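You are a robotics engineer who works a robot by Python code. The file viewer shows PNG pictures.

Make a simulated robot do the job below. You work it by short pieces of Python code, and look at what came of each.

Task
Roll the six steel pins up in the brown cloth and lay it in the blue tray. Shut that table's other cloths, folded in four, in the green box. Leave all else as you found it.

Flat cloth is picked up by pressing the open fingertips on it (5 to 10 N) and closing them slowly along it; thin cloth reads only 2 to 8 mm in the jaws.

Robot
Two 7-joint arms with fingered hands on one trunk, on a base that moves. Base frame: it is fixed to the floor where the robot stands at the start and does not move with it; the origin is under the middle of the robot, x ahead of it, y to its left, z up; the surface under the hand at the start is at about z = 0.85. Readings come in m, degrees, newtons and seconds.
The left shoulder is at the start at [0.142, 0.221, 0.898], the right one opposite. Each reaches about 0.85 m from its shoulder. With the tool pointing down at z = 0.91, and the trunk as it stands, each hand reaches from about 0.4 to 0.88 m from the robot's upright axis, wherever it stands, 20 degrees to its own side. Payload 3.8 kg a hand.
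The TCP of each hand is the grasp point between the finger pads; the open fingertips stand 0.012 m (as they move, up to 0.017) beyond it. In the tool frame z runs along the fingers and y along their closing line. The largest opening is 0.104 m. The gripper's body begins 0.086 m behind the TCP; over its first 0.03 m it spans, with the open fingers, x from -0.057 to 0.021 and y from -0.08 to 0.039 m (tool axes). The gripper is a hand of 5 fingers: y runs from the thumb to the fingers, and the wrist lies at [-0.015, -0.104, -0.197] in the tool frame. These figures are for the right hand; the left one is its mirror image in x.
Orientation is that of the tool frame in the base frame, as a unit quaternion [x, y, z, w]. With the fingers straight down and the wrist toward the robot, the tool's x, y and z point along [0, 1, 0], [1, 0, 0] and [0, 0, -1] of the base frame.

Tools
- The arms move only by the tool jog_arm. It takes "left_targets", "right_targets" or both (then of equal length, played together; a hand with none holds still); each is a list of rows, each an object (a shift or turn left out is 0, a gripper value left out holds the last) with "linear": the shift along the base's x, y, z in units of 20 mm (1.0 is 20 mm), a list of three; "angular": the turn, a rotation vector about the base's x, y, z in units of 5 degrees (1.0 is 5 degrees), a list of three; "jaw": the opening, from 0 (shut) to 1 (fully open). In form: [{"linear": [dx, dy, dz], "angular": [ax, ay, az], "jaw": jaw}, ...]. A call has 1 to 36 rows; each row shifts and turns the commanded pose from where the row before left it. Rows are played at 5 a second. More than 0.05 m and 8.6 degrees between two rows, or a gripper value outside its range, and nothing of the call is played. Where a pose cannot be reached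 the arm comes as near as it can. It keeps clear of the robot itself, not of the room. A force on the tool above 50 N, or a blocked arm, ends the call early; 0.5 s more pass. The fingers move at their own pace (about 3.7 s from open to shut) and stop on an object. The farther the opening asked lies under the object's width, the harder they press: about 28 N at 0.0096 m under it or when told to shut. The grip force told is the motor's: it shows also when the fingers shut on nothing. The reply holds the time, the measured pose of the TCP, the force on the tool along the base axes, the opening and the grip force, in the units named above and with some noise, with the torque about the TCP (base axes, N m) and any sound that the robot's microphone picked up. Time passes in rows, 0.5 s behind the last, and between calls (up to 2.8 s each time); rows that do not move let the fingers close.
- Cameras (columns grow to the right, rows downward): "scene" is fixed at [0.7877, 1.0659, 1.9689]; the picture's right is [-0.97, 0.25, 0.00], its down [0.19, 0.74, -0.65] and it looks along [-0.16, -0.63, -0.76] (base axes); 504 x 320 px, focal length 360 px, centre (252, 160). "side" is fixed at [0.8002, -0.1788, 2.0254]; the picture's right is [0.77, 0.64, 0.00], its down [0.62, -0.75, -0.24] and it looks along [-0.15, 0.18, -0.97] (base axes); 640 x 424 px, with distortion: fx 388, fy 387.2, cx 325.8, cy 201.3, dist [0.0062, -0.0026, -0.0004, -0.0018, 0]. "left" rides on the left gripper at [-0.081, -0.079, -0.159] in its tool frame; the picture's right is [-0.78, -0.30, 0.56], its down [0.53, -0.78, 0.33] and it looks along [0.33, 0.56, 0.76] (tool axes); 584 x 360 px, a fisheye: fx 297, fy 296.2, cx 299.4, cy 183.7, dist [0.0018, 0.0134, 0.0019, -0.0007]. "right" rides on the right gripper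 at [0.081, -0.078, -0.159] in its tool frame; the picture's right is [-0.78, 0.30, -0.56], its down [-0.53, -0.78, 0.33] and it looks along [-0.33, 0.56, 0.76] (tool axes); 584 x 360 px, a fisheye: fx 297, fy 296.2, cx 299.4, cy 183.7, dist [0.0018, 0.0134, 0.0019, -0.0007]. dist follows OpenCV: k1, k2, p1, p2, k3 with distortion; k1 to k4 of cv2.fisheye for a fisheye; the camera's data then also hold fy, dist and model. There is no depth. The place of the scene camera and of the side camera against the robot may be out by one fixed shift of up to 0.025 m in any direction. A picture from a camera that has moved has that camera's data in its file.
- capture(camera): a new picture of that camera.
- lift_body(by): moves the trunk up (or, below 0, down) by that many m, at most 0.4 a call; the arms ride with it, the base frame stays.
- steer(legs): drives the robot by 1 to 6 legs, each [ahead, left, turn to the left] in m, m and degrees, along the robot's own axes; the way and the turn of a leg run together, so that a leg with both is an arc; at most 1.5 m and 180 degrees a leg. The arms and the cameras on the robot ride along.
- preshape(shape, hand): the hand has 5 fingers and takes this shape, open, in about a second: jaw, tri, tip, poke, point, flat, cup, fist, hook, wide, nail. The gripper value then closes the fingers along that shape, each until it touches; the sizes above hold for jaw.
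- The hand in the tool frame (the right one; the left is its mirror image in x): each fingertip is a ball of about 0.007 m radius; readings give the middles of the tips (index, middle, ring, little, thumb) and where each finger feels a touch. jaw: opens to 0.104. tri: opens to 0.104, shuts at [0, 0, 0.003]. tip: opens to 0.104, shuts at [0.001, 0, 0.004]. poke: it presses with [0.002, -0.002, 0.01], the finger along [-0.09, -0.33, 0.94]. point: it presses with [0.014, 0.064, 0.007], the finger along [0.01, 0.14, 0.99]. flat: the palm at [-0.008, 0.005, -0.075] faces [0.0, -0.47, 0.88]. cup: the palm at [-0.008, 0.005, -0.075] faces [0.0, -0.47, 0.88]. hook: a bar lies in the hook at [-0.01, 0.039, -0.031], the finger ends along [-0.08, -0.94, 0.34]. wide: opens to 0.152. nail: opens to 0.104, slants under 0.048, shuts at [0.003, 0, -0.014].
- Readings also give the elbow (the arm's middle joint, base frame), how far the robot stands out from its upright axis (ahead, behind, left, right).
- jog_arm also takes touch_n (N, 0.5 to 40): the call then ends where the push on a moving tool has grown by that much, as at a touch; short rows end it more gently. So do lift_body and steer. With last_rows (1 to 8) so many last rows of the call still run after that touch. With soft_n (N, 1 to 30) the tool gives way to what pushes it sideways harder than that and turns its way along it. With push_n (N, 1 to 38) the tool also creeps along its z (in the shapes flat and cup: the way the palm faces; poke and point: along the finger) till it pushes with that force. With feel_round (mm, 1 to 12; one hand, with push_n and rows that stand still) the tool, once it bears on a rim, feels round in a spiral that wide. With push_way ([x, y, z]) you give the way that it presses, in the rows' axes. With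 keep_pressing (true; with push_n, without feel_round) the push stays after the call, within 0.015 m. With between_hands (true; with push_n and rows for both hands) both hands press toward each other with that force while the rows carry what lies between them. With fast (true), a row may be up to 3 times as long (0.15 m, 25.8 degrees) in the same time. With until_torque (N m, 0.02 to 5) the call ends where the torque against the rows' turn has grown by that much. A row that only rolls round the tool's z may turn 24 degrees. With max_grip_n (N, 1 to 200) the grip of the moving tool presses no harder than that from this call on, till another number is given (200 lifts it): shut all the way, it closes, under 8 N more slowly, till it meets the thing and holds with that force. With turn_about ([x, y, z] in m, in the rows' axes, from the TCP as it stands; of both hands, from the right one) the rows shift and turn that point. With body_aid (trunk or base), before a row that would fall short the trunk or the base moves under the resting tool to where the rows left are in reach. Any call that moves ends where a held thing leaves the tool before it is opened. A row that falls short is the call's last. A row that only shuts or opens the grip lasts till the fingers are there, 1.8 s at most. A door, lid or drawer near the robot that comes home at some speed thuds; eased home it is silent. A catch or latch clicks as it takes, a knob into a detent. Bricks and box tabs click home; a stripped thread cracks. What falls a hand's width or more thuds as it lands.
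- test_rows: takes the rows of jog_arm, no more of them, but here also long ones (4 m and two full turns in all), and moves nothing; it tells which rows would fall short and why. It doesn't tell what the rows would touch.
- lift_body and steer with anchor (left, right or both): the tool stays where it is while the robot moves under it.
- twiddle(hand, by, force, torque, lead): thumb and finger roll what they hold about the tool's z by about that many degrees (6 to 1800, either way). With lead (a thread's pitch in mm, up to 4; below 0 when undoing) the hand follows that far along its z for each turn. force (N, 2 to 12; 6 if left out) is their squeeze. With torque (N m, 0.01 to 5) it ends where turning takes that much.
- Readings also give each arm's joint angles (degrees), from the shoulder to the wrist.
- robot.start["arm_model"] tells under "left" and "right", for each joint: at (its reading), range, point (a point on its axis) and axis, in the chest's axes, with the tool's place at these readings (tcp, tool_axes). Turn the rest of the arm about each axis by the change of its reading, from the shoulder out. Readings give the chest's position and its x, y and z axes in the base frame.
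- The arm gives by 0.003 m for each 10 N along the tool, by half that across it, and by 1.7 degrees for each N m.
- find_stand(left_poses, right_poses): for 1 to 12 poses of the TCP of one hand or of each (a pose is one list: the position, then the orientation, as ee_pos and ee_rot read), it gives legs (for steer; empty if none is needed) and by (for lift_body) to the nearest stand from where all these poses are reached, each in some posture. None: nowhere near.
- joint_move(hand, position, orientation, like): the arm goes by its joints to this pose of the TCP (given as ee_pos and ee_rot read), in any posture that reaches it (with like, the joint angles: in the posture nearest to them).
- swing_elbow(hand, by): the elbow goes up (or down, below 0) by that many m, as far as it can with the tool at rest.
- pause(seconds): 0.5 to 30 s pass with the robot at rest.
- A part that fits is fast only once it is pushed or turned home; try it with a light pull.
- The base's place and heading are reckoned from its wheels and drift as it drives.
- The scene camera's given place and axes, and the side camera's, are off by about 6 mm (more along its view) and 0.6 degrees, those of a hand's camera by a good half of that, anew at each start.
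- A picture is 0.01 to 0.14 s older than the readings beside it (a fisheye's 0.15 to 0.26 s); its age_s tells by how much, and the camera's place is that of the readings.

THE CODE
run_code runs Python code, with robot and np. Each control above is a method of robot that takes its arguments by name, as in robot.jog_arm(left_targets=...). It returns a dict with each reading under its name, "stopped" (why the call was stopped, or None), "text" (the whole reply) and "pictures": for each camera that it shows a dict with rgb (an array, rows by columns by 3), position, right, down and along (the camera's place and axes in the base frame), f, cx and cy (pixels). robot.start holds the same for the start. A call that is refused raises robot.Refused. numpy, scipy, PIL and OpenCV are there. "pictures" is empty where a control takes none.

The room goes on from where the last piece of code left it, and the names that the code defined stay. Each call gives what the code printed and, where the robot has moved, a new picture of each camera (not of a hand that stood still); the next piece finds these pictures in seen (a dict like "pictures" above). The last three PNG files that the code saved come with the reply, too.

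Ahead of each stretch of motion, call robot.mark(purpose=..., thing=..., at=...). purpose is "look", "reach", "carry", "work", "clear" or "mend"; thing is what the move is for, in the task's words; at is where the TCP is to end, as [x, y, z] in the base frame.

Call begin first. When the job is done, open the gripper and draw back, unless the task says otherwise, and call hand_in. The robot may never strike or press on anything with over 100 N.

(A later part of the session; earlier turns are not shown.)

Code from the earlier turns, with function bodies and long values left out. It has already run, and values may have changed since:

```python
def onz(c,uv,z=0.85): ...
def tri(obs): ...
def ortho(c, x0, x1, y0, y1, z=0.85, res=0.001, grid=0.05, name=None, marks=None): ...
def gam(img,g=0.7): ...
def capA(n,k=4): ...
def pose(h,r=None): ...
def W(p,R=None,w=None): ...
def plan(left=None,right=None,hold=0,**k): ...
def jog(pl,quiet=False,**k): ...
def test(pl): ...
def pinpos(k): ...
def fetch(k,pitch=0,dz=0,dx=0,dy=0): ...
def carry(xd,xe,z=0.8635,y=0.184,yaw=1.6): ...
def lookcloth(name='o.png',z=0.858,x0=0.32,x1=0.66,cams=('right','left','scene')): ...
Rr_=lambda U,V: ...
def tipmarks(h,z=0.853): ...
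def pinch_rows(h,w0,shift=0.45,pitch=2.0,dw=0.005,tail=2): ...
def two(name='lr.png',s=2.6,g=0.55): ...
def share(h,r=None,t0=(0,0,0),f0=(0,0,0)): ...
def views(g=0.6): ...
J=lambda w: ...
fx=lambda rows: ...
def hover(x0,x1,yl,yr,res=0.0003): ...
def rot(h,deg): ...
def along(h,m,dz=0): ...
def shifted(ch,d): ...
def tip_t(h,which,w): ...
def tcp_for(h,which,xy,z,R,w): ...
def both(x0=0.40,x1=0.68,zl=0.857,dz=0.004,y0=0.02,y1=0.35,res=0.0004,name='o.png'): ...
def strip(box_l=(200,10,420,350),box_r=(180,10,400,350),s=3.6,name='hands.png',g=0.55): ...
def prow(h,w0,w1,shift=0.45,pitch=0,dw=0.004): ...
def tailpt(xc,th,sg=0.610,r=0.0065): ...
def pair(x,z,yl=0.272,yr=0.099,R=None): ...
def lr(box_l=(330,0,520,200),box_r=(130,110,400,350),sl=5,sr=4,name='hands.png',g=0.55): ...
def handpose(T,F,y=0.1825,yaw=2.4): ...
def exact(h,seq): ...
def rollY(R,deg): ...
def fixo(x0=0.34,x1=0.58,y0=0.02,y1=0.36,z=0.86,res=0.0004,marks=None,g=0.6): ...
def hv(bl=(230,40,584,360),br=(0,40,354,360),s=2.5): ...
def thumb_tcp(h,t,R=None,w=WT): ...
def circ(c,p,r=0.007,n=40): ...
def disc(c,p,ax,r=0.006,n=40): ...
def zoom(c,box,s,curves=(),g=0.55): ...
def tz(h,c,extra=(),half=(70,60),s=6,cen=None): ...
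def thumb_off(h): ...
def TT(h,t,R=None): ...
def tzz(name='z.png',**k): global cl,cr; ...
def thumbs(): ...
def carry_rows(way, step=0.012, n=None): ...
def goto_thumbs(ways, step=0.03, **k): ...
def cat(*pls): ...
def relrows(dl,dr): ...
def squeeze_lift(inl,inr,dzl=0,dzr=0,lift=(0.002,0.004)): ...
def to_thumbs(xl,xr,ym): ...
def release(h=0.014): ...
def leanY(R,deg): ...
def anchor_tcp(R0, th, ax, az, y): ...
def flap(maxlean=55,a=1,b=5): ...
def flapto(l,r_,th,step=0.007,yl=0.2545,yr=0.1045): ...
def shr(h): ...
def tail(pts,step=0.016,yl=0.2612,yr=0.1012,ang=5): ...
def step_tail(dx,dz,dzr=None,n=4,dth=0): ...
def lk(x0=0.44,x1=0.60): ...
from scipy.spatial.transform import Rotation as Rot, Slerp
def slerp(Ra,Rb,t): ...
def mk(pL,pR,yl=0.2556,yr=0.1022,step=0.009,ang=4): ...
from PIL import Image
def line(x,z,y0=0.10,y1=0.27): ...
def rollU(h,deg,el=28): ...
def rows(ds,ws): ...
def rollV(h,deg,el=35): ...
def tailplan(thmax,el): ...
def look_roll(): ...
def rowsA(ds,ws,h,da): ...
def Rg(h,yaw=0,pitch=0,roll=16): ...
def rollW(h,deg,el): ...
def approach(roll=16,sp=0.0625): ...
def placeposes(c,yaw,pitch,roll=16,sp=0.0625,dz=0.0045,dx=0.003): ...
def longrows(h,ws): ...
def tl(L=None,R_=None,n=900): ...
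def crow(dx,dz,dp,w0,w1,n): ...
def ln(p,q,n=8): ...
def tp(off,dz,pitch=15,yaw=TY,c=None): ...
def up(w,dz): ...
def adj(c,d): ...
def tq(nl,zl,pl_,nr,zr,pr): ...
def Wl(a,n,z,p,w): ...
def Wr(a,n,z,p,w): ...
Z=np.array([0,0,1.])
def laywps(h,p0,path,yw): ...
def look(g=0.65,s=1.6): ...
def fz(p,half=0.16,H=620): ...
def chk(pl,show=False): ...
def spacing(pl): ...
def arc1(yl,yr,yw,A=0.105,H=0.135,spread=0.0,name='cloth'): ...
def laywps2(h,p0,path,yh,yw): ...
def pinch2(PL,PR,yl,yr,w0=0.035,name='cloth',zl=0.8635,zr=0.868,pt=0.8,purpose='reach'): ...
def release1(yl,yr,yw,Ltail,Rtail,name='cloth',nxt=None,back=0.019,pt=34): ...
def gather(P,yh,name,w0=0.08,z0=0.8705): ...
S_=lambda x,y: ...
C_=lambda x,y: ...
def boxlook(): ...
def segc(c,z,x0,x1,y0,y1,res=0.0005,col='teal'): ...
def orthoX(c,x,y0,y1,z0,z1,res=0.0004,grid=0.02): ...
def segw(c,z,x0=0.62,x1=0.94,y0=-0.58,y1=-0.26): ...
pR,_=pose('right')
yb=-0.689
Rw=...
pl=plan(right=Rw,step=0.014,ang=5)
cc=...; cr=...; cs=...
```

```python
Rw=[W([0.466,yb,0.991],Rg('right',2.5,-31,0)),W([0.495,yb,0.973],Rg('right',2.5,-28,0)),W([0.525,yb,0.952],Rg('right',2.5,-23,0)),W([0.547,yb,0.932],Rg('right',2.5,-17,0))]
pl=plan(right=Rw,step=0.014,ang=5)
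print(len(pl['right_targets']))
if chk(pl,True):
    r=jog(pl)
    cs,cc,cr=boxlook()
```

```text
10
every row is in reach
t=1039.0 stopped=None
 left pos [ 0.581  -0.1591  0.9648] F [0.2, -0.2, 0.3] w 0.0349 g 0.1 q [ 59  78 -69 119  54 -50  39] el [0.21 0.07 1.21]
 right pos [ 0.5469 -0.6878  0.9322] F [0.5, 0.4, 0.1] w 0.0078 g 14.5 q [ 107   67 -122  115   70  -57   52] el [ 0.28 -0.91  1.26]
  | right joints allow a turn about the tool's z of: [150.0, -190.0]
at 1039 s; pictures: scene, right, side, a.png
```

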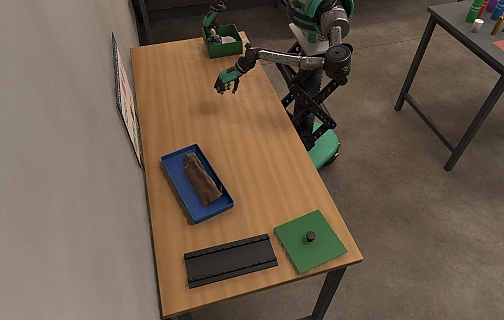

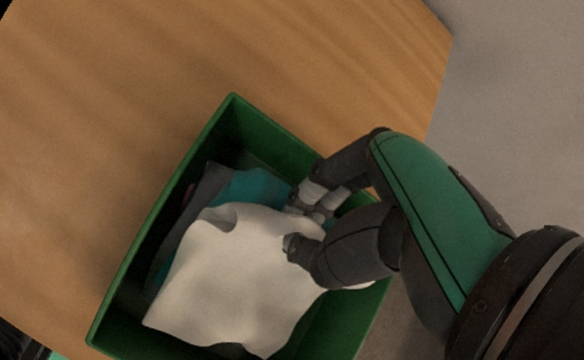

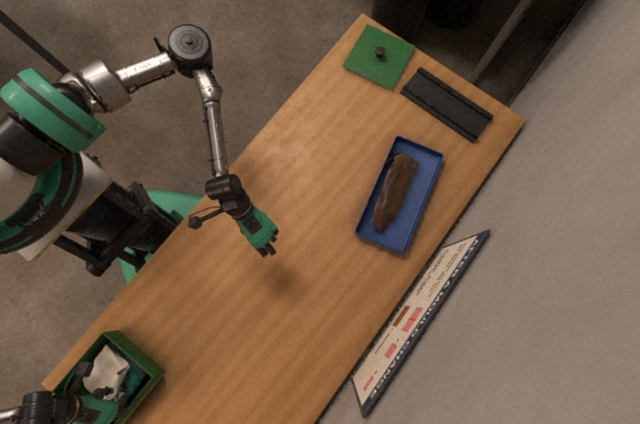

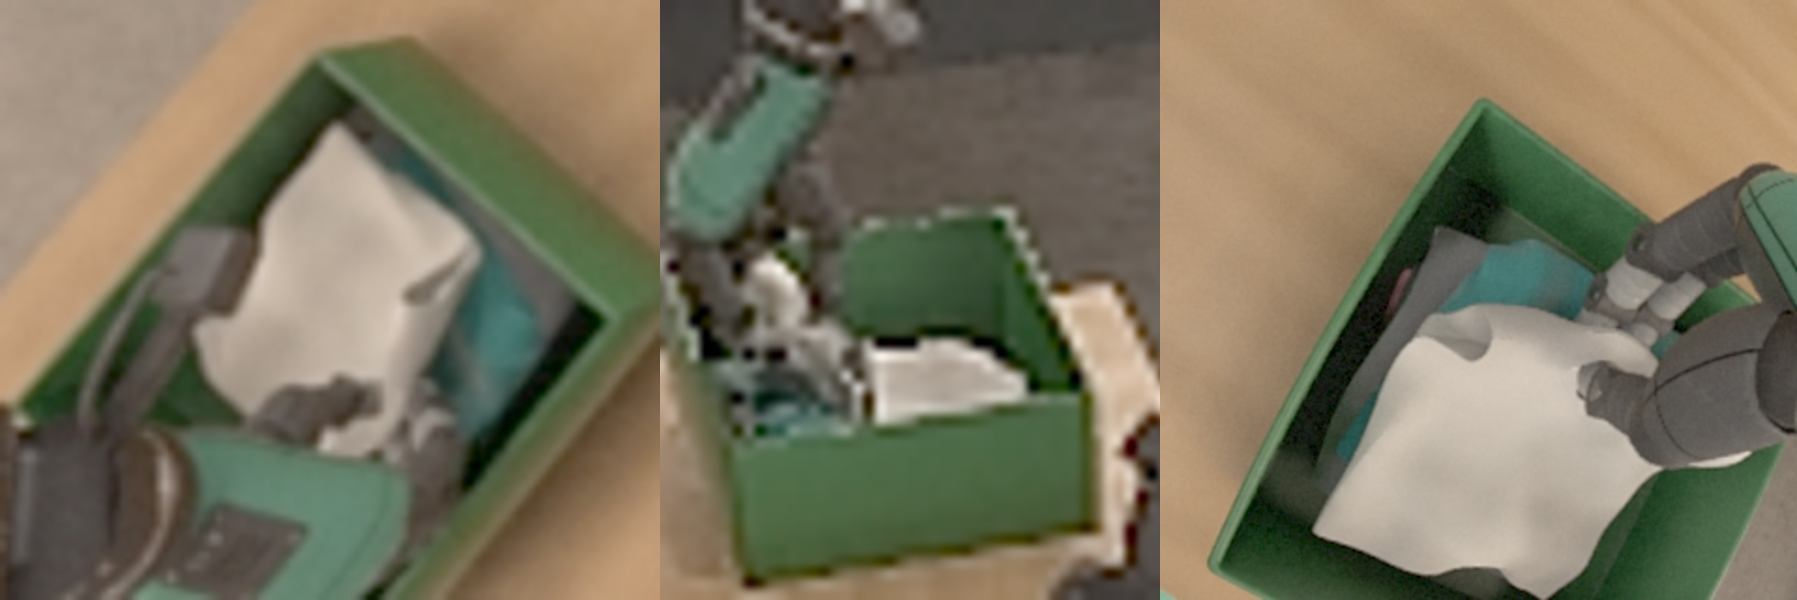

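```python
robot.mark(purpose='clear',thing='white cloth',at=[0.558,yb,0.99])
pl=plan(right=[W([0.553,yb,0.927],Rg('right',2.5,-9,0))],step=0.014,ang=4)
pl['right_targets']+= [{'jaw':0.028/0.104},{},{}]
pl['right_targets'][-1]={'linear':[0,0,0]};pl['right_targets'][-2]={'linear':[0,0,0]}
if chk(pl):
    r=jog(pl,touch_n=6)
    cs,cc,cr=boxlook()
```

```text
t=1041.3 stopped=None
 left pos [ 0.5807 -0.1592  0.9648] F [0.2, -0.3, 0.0] w 0.0349 g 0.0 q [ 59  78 -69 119  54 -50  39] el [0.21 0.07 1.21]
 right pos [ 0.5522 -0.6897  0.9272] F [-1.0, 0.4, 0.3] w 0.0268 g 0.0 q [ 105   71 -122  120   57  -53   60] el [ 0.26 -0.92  1.26]
  | left_mean force: [0.31, -0.4, 0.08]
  | right_mean force: [-0.67, 0.38, 0.17]
  | right_touch: [-, [-0.0084, 0.0479, -0.0139], -, -, -]
  | right joints allow a turn about the tool's z of: [130.0, -200.0]
at 1041 s; pictures: scene, right, side, a.png
```

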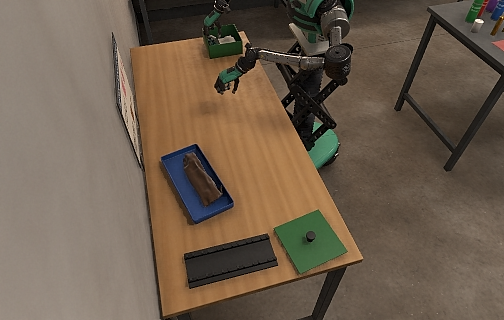

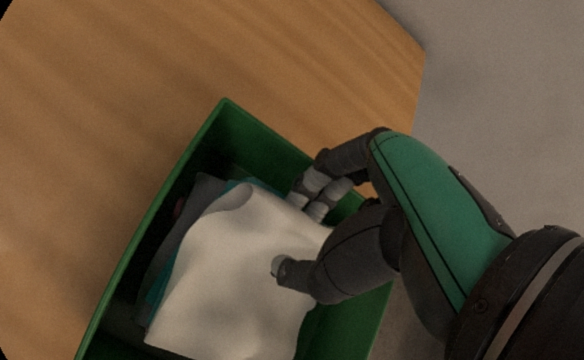

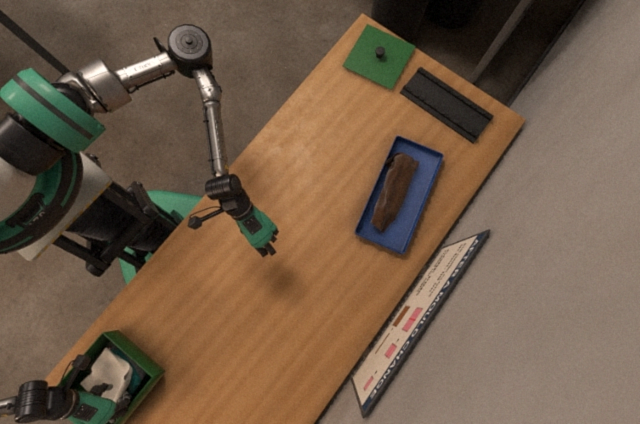

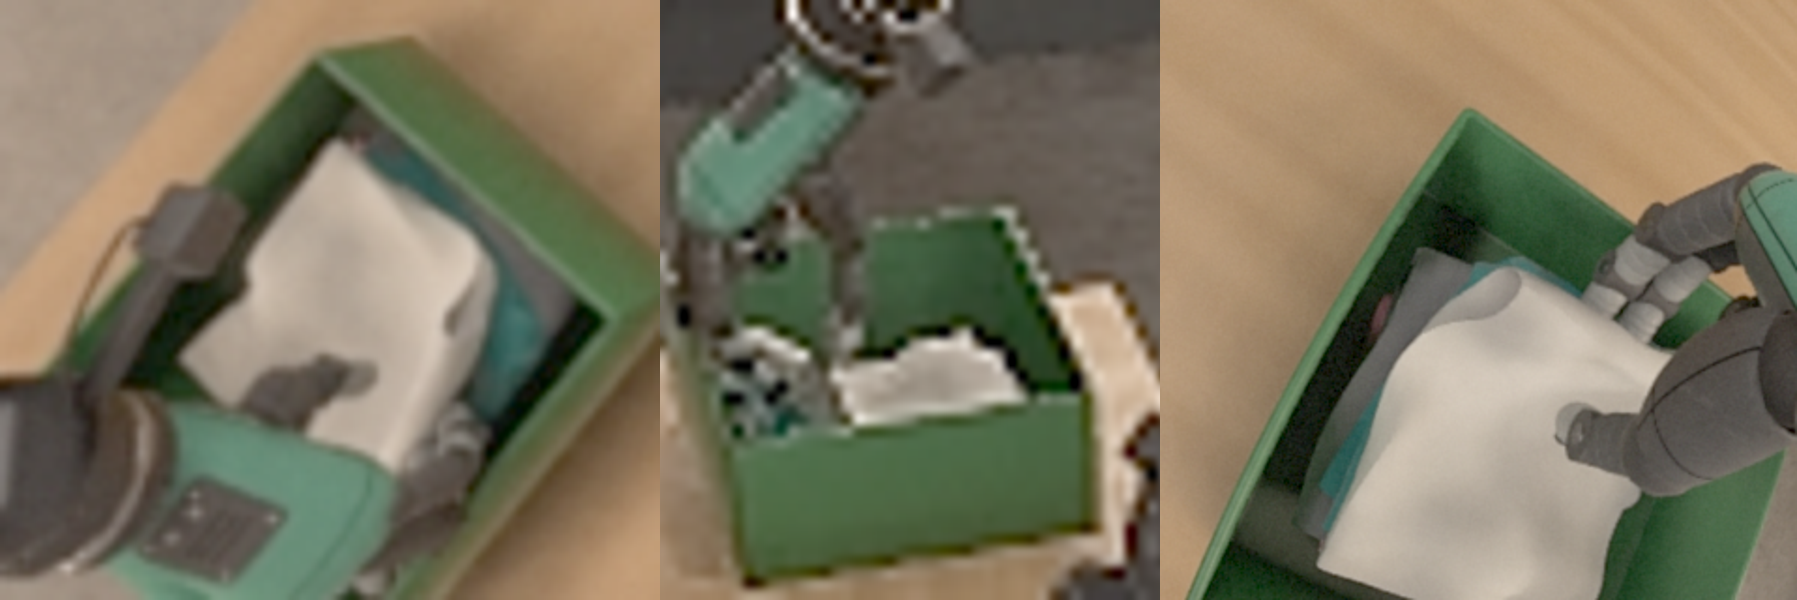

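```python
pl=plan(right=[W([0.552,yb,0.929],Rg('right',2.5,6,0),0.028),W([0.557,yb,0.947],Rg('right',2.5,15,0),0.028),W([0.555,yb+0.008,1.0],Rg('right',2.5,4,0),0.03)],step=0.02,ang=6)
print(len(pl['right_targets']))
if chk(pl):
    r=jog(pl)
    cs,cc,cr=boxlook()
    Image.fromarray(gam(np.hstack([zoom(capA('side',12),(60,330,160,424),9),zoom(capA('right',4),(70,150,340,360),846/210)[:846]]))).save('b.png')
```

```text
9
t=1043.7 stopped=None
 left pos [ 0.5808 -0.1593  0.9645] F [0.6, -0.1, 0.3] w 0.0349 g 0.0 q [ 59  78 -69 119  54 -50  39] el [0.21 0.07 1.21]
 right pos [ 0.5556 -0.681   1.0002] F [0.7, 0.1, -0.3] w 0.0291 g 0.1 q [ 110   79 -119  131   47  -56   65] el [ 0.22 -0.94  1.26]
  | right joints allow a turn about the tool's z of: [110.0, -220.0]
at 1044 s; pictures: scene, right, side, a.png, b.png
```

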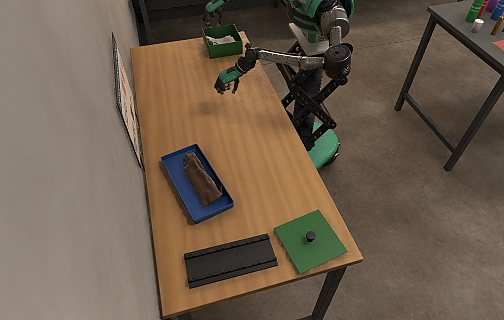

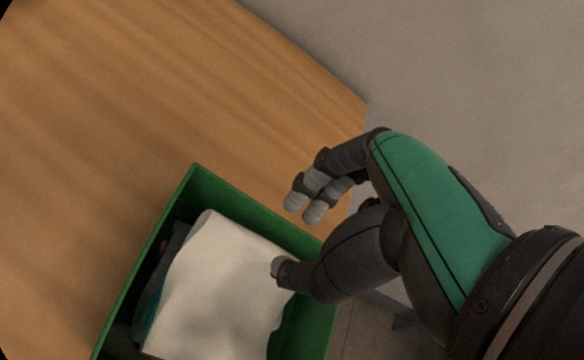

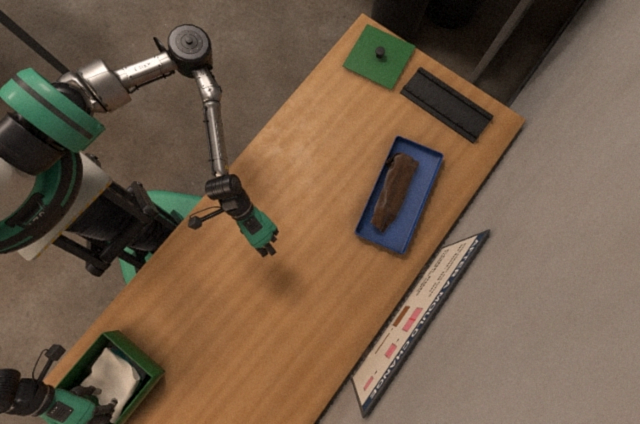

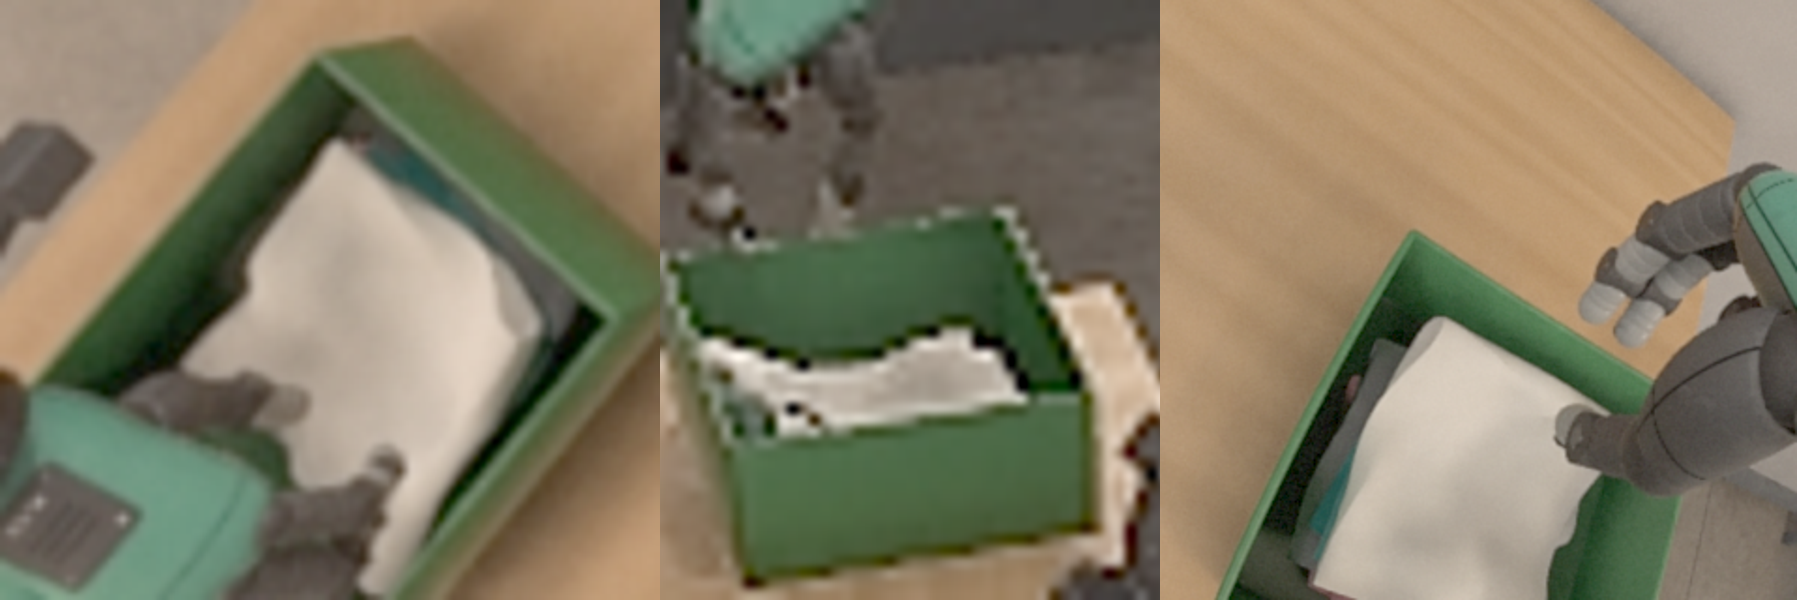

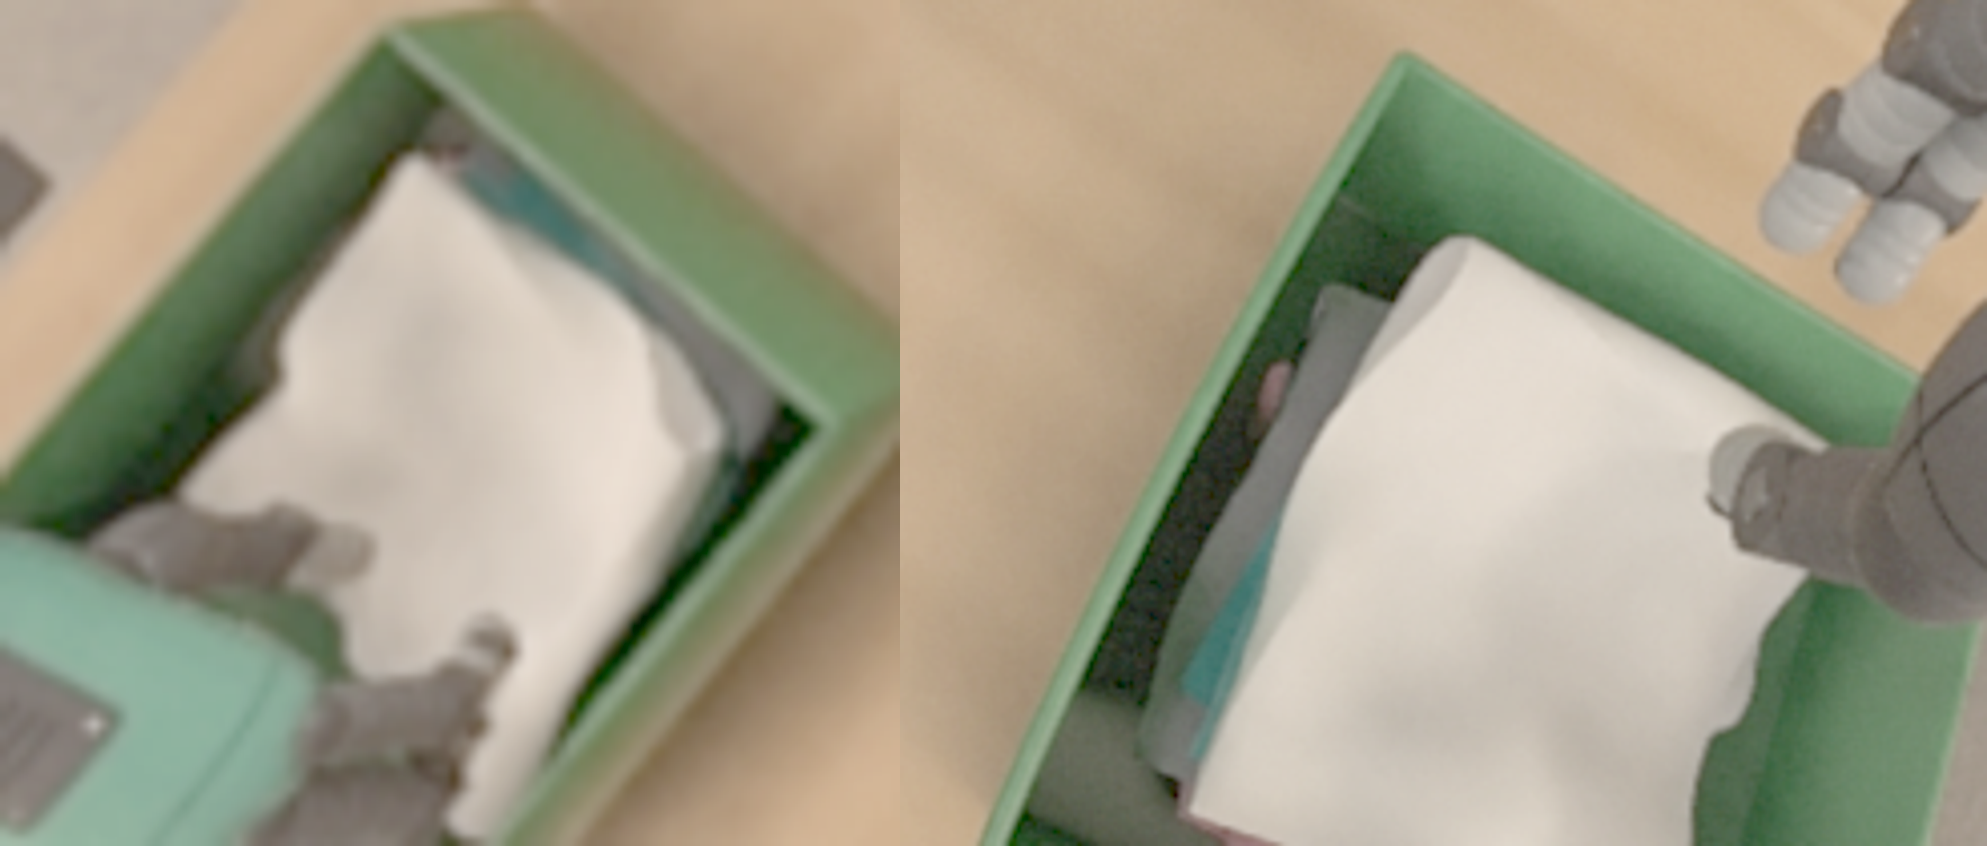

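```python
cs=capA('side',12); cc=capA('scene',12)
for uv in [(140,38),(200,15),(250,3),(395,110),(445,170)]: print(uv,onz(cc,uv,0.0))
a=ortho(cs,0.32,0.60,0.40,0.68,z=0.865,res=0.0004,grid=0.02); b=ortho(cc,0.32,0.60,0.40,0.68,z=0.865,res=0.0004,grid=0.02)
Image.fromarray(gam(np.hstack([a,b]))).save('fo.png')
Image.fromarray(gam(np.hstack([zoom(cc,(265,200,355,285),10),zoom(cs,(335,15,425,100),10)]))).save('a.png')
Image.fromarray(gam(zoom(cc,(100,0,400,190),5))).save('b.png')
print(tri([(cc,(310.5,235)),(cs,(380.5,51.5))]))
```

```text
(140, 38) [ 1.0856 -2.4207 -0.    ]
(200, 15) [ 0.4262 -2.7507  0.    ]
(250, 3) [-0.1748 -2.8976  0.    ]
(395, 110) [-0.8943 -0.8229  0.    ]
(445, 170) [-0.9258 -0.1631  0.    ]
(array([0.4534, 0.5404, 0.8898]), [array([-0.6,  0.2]), array([-0.4, -0.5])])
at 1044 s; pictures: fo.png, a.png, b.png
```

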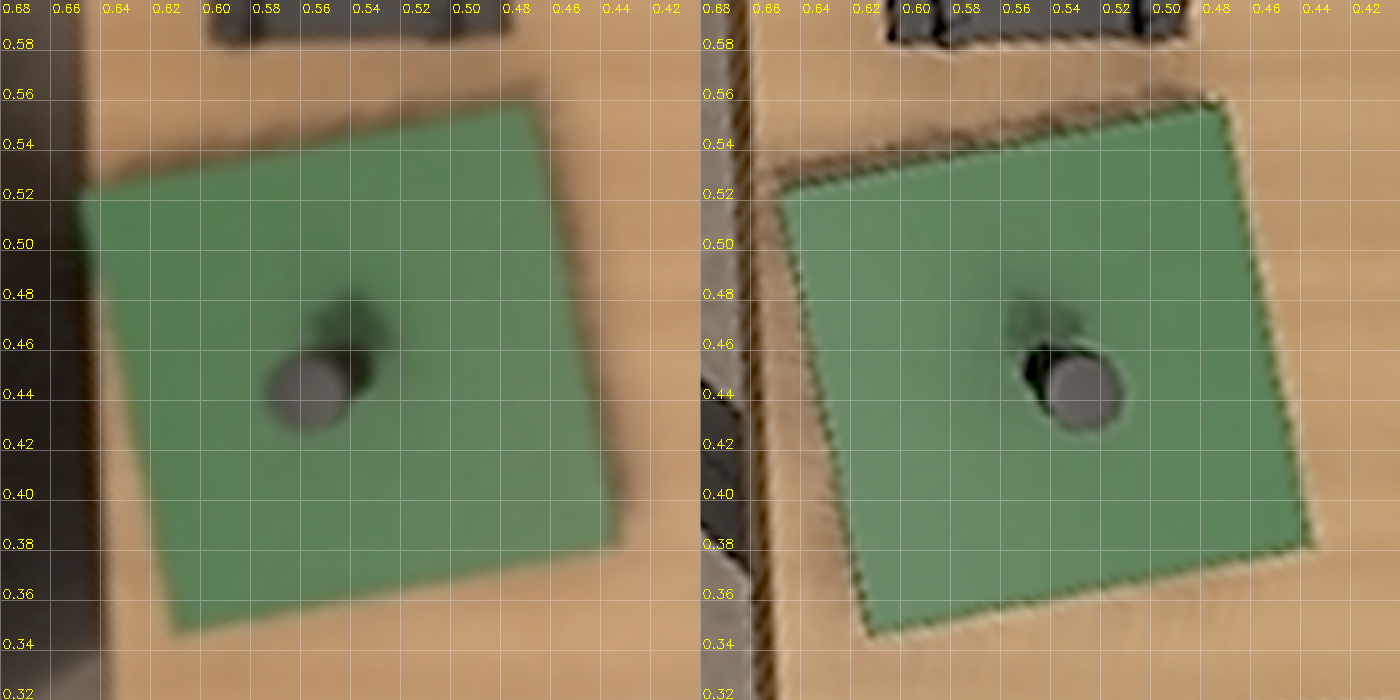

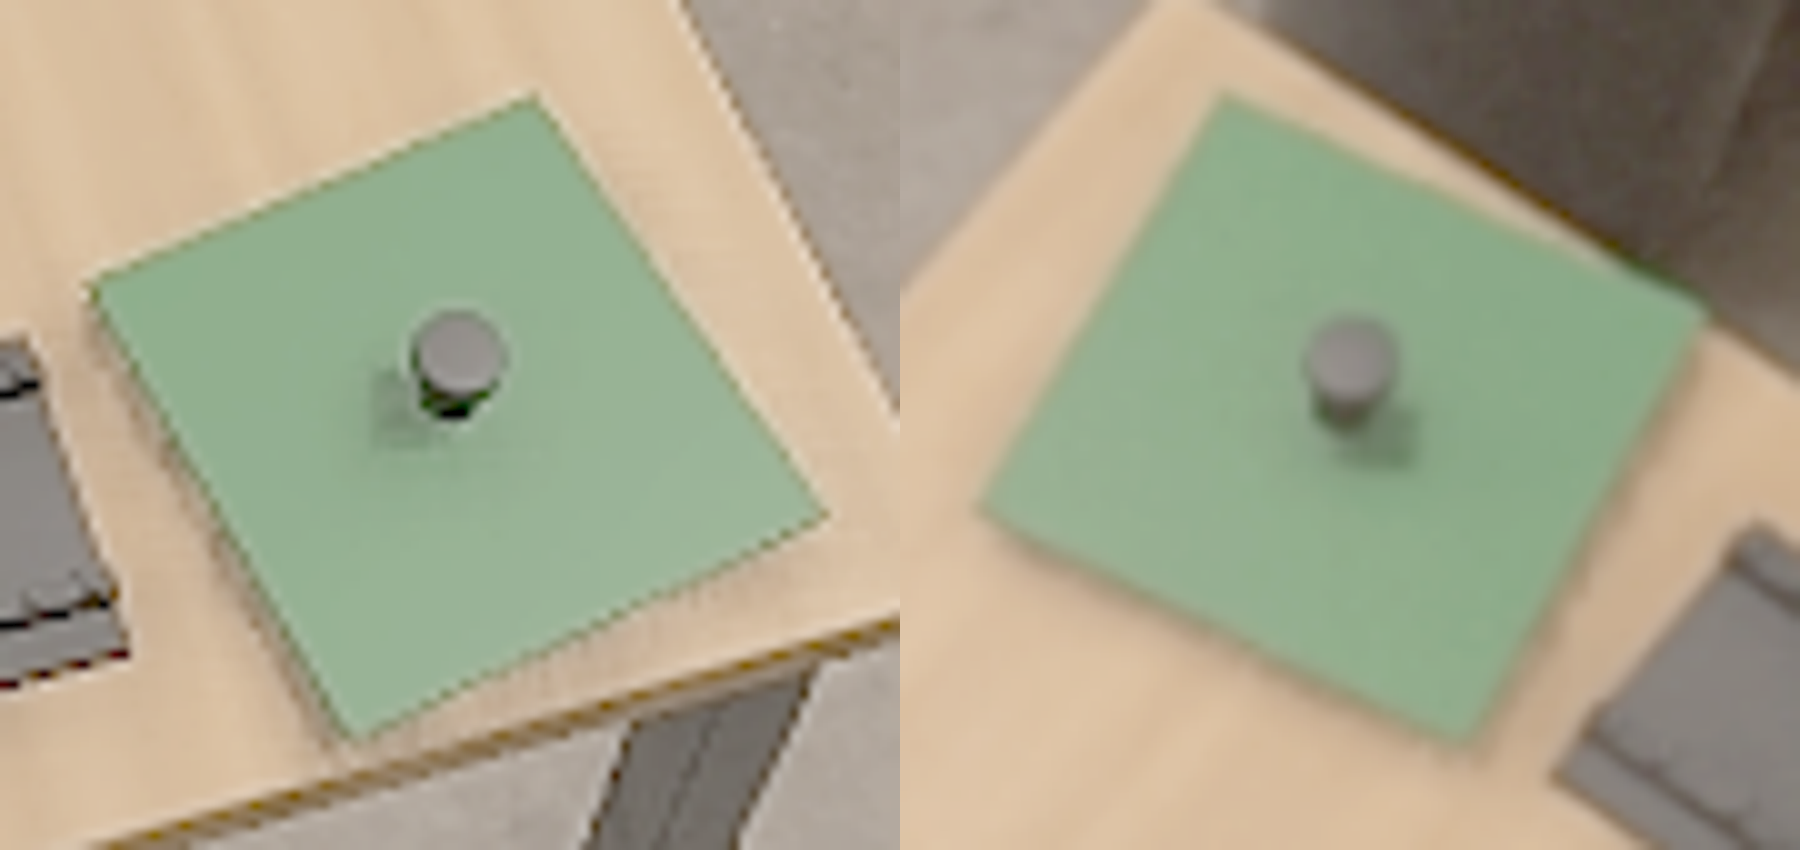

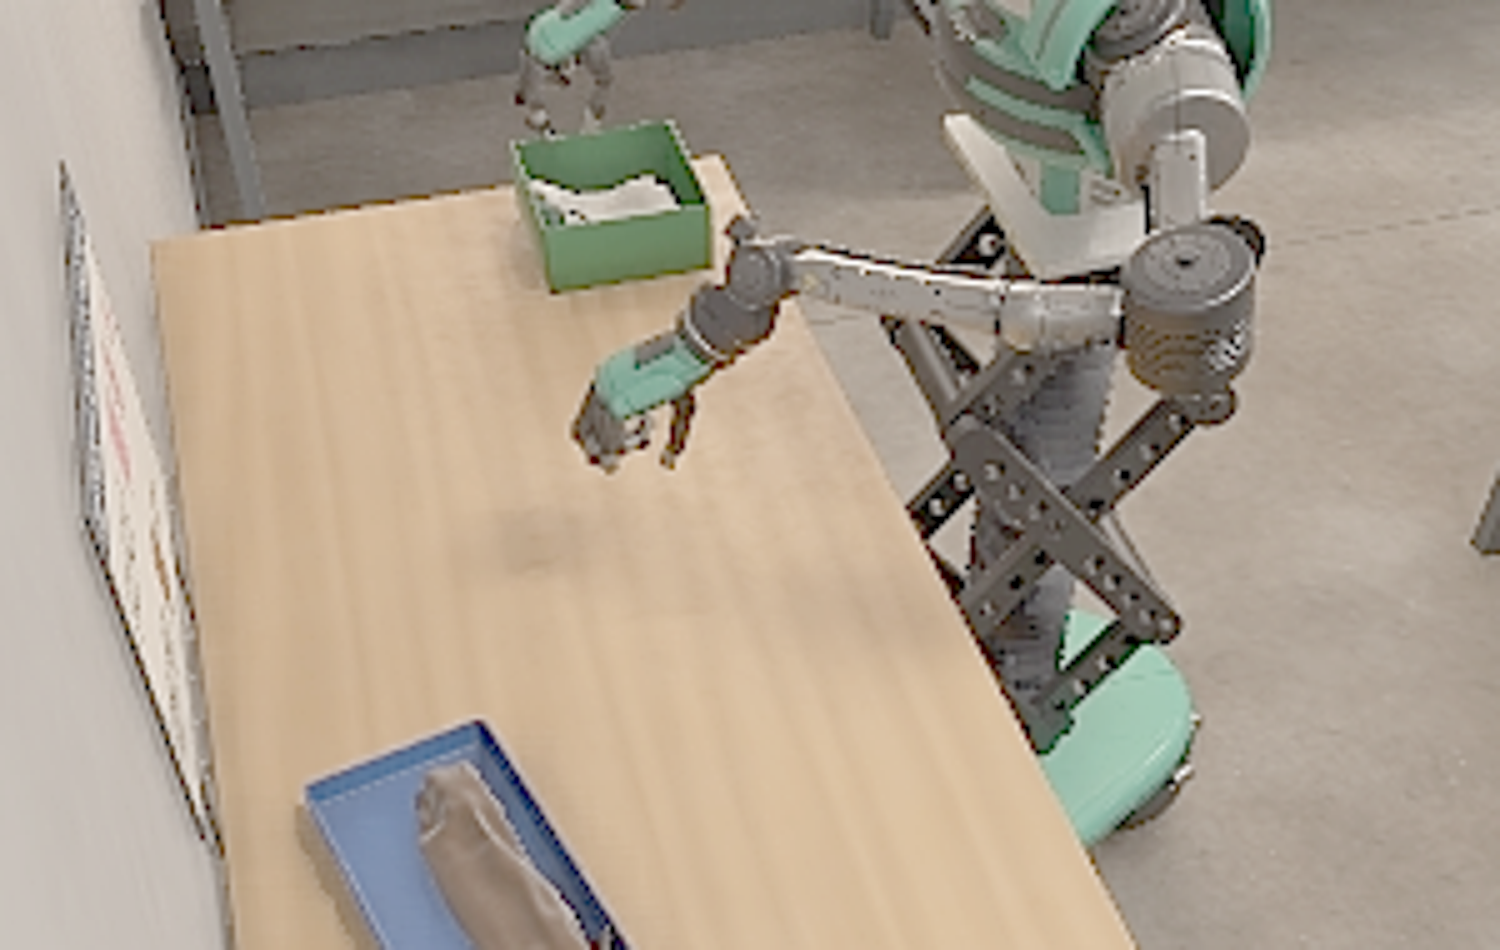

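```python
def longrows(h,wps):
    p,R=pose(h); rows=[]
    for w in wps:
        rv=Rot.from_matrix(w['R']@R.T).as_rotvec(degrees=True)
        rows.append({'linear':list((w['p']-p)/0.02),'angular':list(rv/5)}); p,R=w['p'],w['R']
    return rows
Rp=[W([0.53,-0.80,1.01],Rg('right',15,0,0)),W([0.50,-0.92,1.0],Rg('right',30,0,0)),W([0.50,-0.92,1.0],Rg('right',30,0,0))]
for ypick in (20,35,45):
  for turn in (-9,-99):
    yp=ypick+turn
    Lp=[W([0.55,-0.3,1.0],Rg('left',(yp-12)/2,0,0)),W([0.513,-0.694,1.0],Rg('left',yp,0,0)),W([0.513,-0.694,0.95],Rg('left',yp,0,0))]
    t=robot.test_rows(left_targets=longrows('left',Lp),right_targets=longrows('right',Rp))['text']
    print('place',yp,t.split('\n')[0][:260])
  for by in (0.0,0.08):
    dy=by+0.43
    Lp=[W([0.458,0.541-dy,0.96],Rg('left',ypick,0,0)),W([0.458,0.541-dy,0.875],Rg('left',ypick,0,0))]
    t=robot.test_rows(left_targets=longrows('left',Lp))['text']
    print('pick',ypick,by,t.split('\n')[0][:260])
a=ortho(cs,-0.35,0.6,-0.95,0.1,z=0.2,res=0.0012,grid=0.1); b=ortho(cc,-0.35,0.6,-0.95,0.1,z=0.2,res=0.0012,grid=0.1)
Image.fromarray(gam(np.hstack([a,b]))).save('fo.png')
```

```text
place 11 left hand would fall short: row 2, 3 (row 2: joint 2 at its end (1 is at the shoulder); short by 0.015 m and 0.0 degrees; no clear posture reaches the last pose from here; it does with the base 0.0 m ahead and -0.1 to the left; it does with the tool turned by 
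place -79 every row is in reach
pick 20 0.0 every row is in reach
pick 20 0.08 every row is in reach
place 26 left hand would fall short: row 2, 3 (row 2: joint 2 at its end (1 is at the shoulder); short by 0.04 m and 2.0 degrees; no clear posture reaches the last pose from here; it does with the base 0.0 m ahead and -0.1 to the left; it does with the tool turned by [
place -64 every row is in reach
pick 35 0.0 every row is in reach
pick 35 0.08 every row is in reach
place 36 left hand would fall short: row 2, 3 (row 2: joint 2 at its end (1 is at the shoulder); short by 0.056 m and 3.0 degrees; no clear posture reaches the last pose from here; it does with the base 0.071 m ahead and -0.071 to the left; it does with the tool turned
place -54 every row is in reach
pick 45 0.0 every row is in reach
pick 45 0.08 every row is in reach
at 1044 s; pictures: scene, side, fo.png
```

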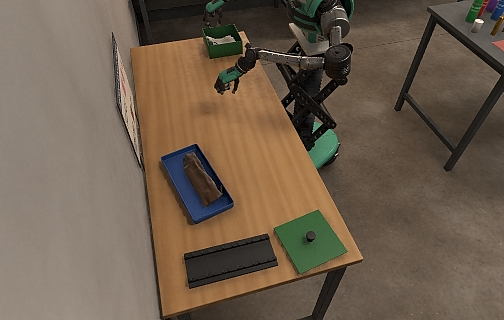

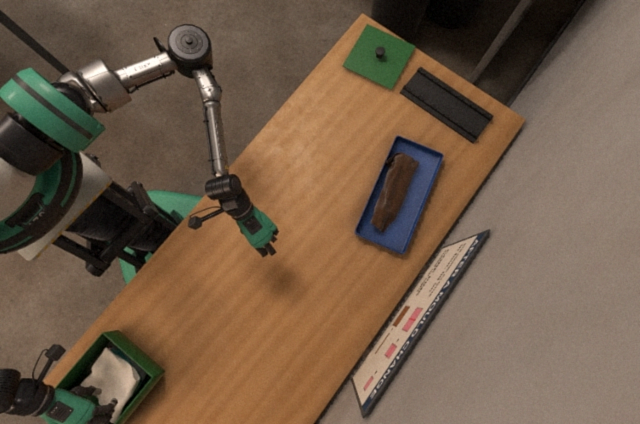

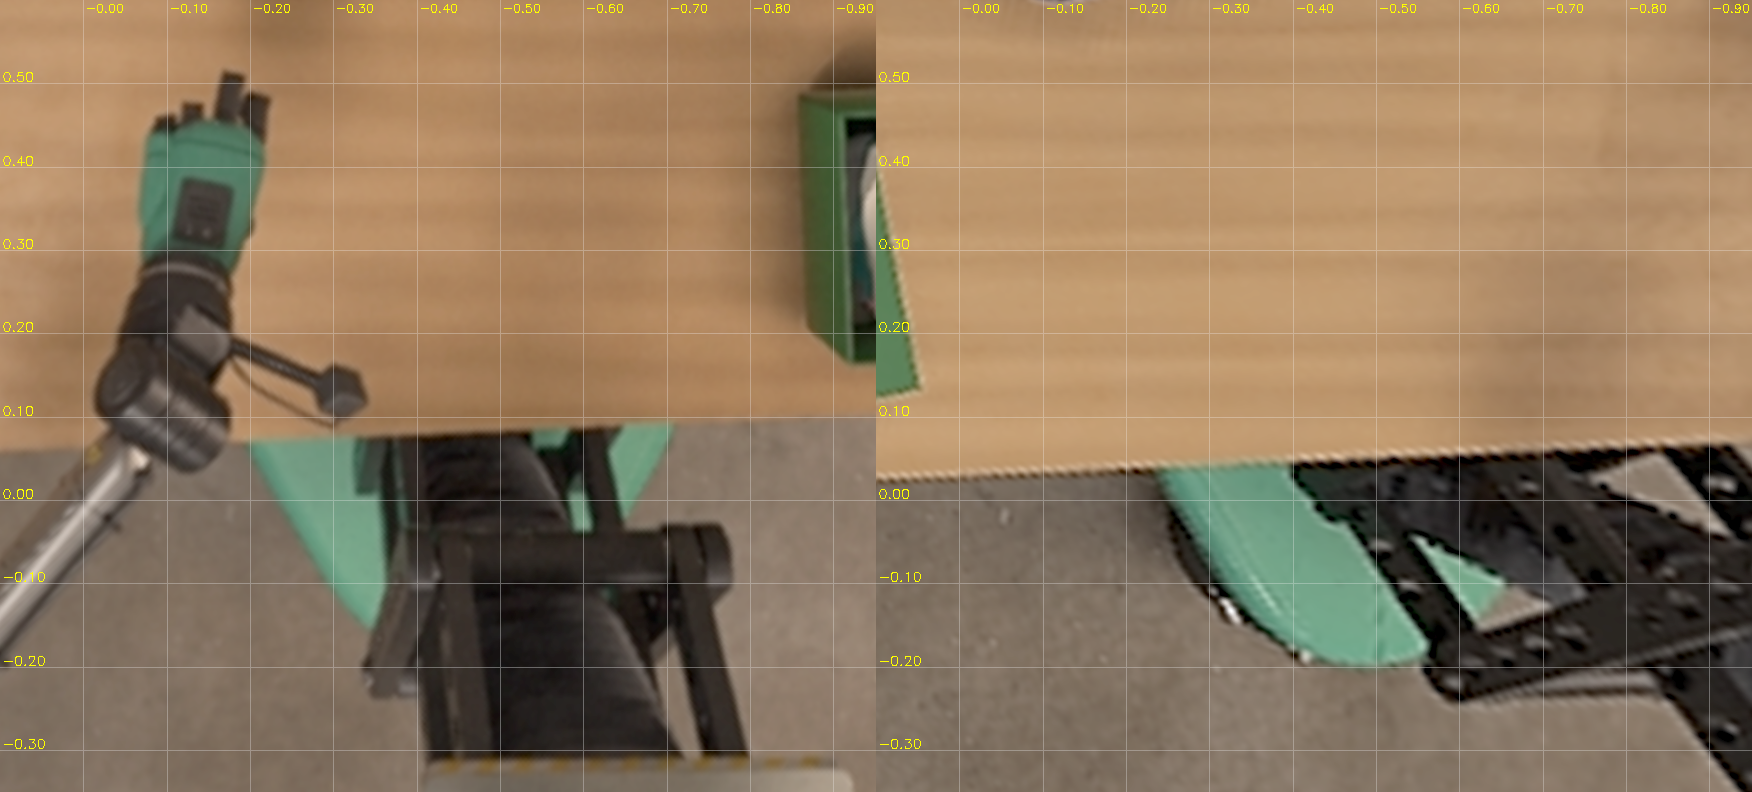

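```python
Lw=[W([0.53,-0.03,0.975],Rg('left',12,1,0),0.06),W([0.458,0.105,0.965],Rg('left',35,0,0),0.06)]
Rw=[W([0.535,-0.79,1.005],Rg('right',15,2,0),0.03),W([0.50,-0.90,1.0],Rg('right',32,0,0),0.03)]
pl=plan(left=Lw,right=Rw,step=0.036)
print(len(pl['left_targets']))
if chk(pl,True):
    robot.mark(purpose='reach',thing='lid of the green box',at=[0.453,0.541,0.88])
    r=jog(pl)
    cs=capA('side',12); cr=capA('right',4); cc=capA('scene',12)
    Image.fromarray(gam(np.hstack([zoom(cs,(60,330,160,424),9),zoom(cr,(40,20,300,240),846/220)[:846]]))).save('b.png')
```

```text
10
every row is in reach
t=1046.4 stopped=None
 left pos [0.4574 0.1054 0.9655] F [0.3, 0.0, 0.0] w 0.0589 g 0.0 q [ 55 112 -77 119  54 -41  66] el [0.07 0.07 1.3 ]
 right pos [ 0.4999 -0.9002  0.9996] F [0.6, 0.4, 0.1] w 0.0291 g 0.0 q [ 115  106 -115  105  104  -57  -38] el [ 0.09 -0.94  1.22]
  | left joints allow a turn about the tool's z of: [20.0, -130.0]
  | right joints allow a turn about the tool's z of: [180.0, -150.0]
at 1046 s; pictures: scene, right, left, side, b.png
```

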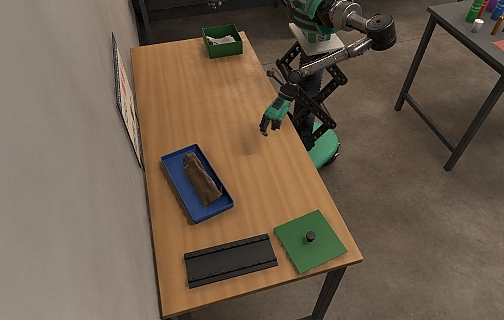

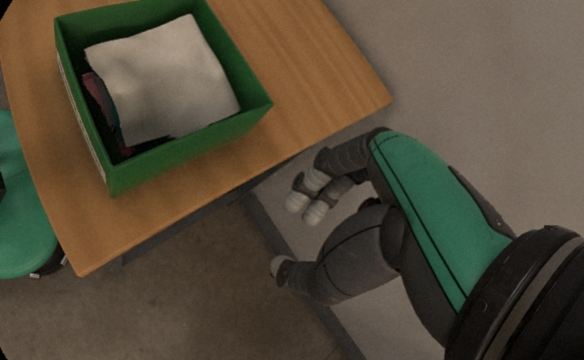

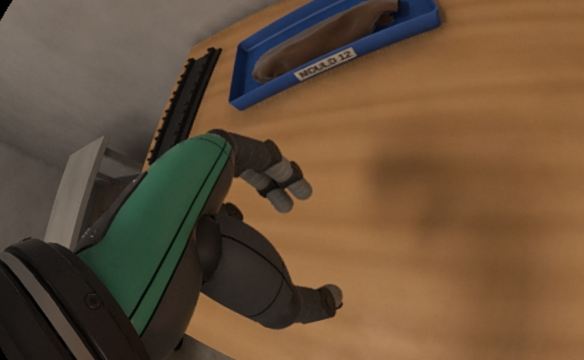

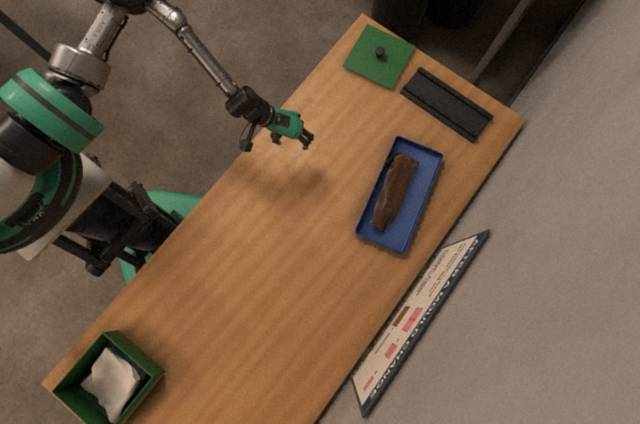

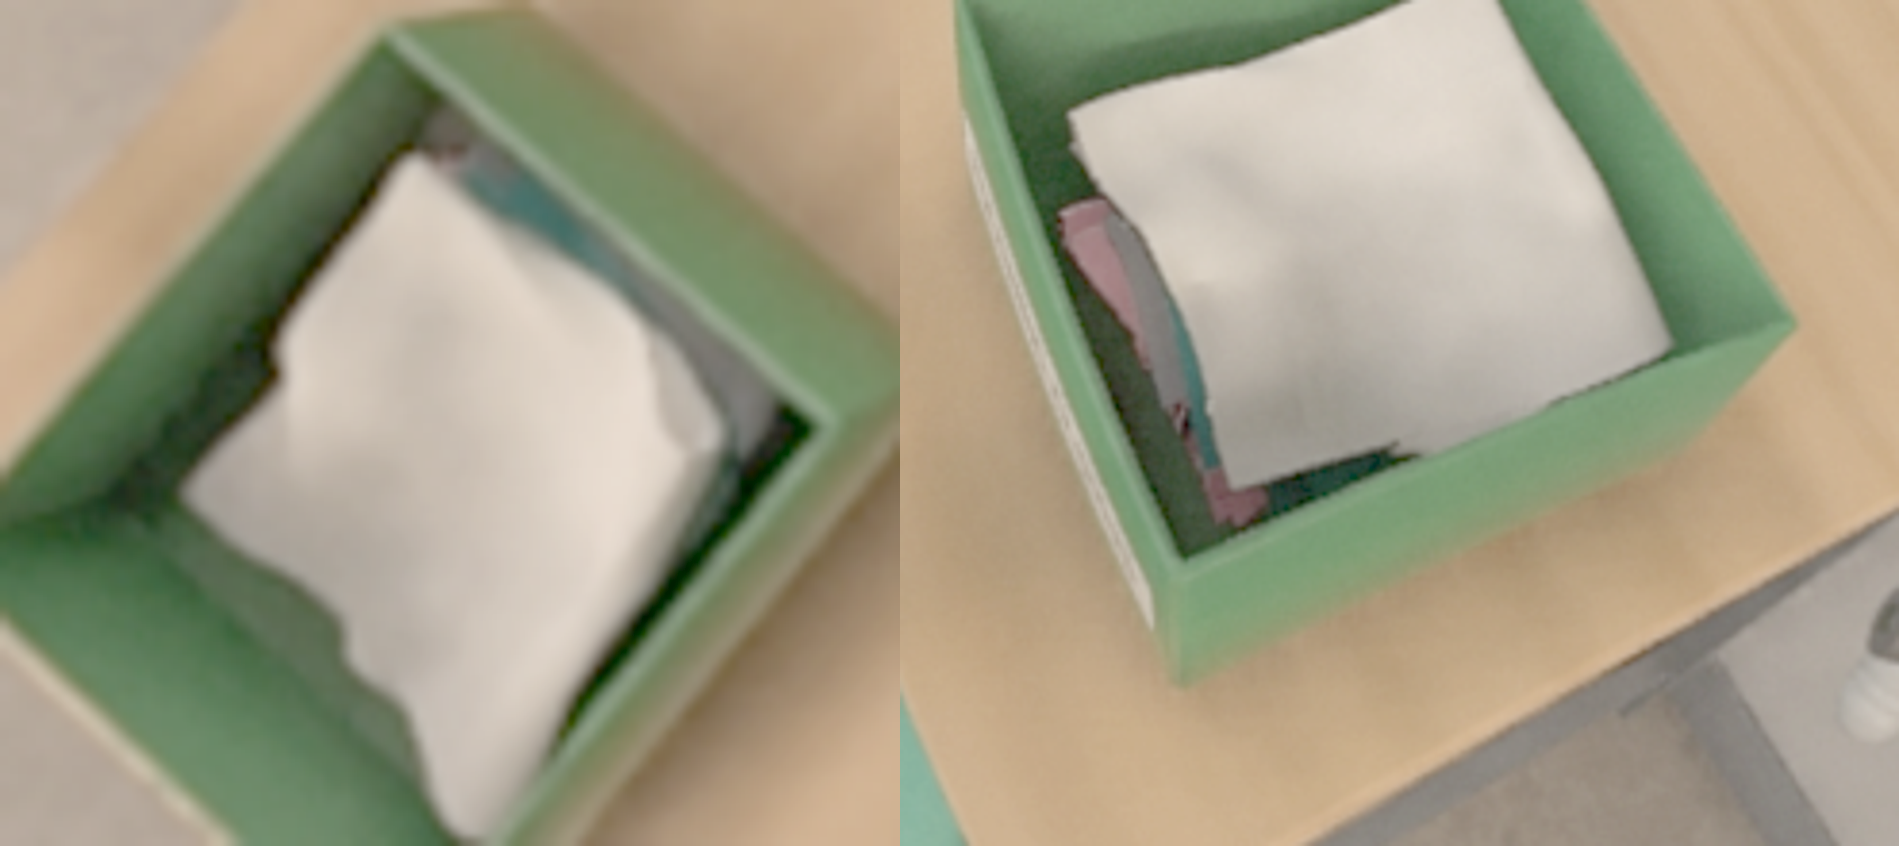

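```python
cr=capA('right',16)
a=zoom(cr,(75,40,215,170),8)
Image.fromarray(gam(a,0.5)).save('a.png')
o1=ortho(cr,0.41,0.61,-0.80,-0.60,z=0.905,res=0.00025,grid=0.02); o2=ortho(capA('side',20),0.41,0.61,-0.81,-0.61,z=0.905,res=0.00025,grid=0.02)
Image.fromarray(gam(np.hstack([o1,o2]),0.6)).save('o.png')
Image.fromarray(gam(zoom(capA('scene',20),(198,20,248,60),22),0.6)).save('b.png')
```

```text
at 1046 s; pictures: a.png, o.png, b.png
```

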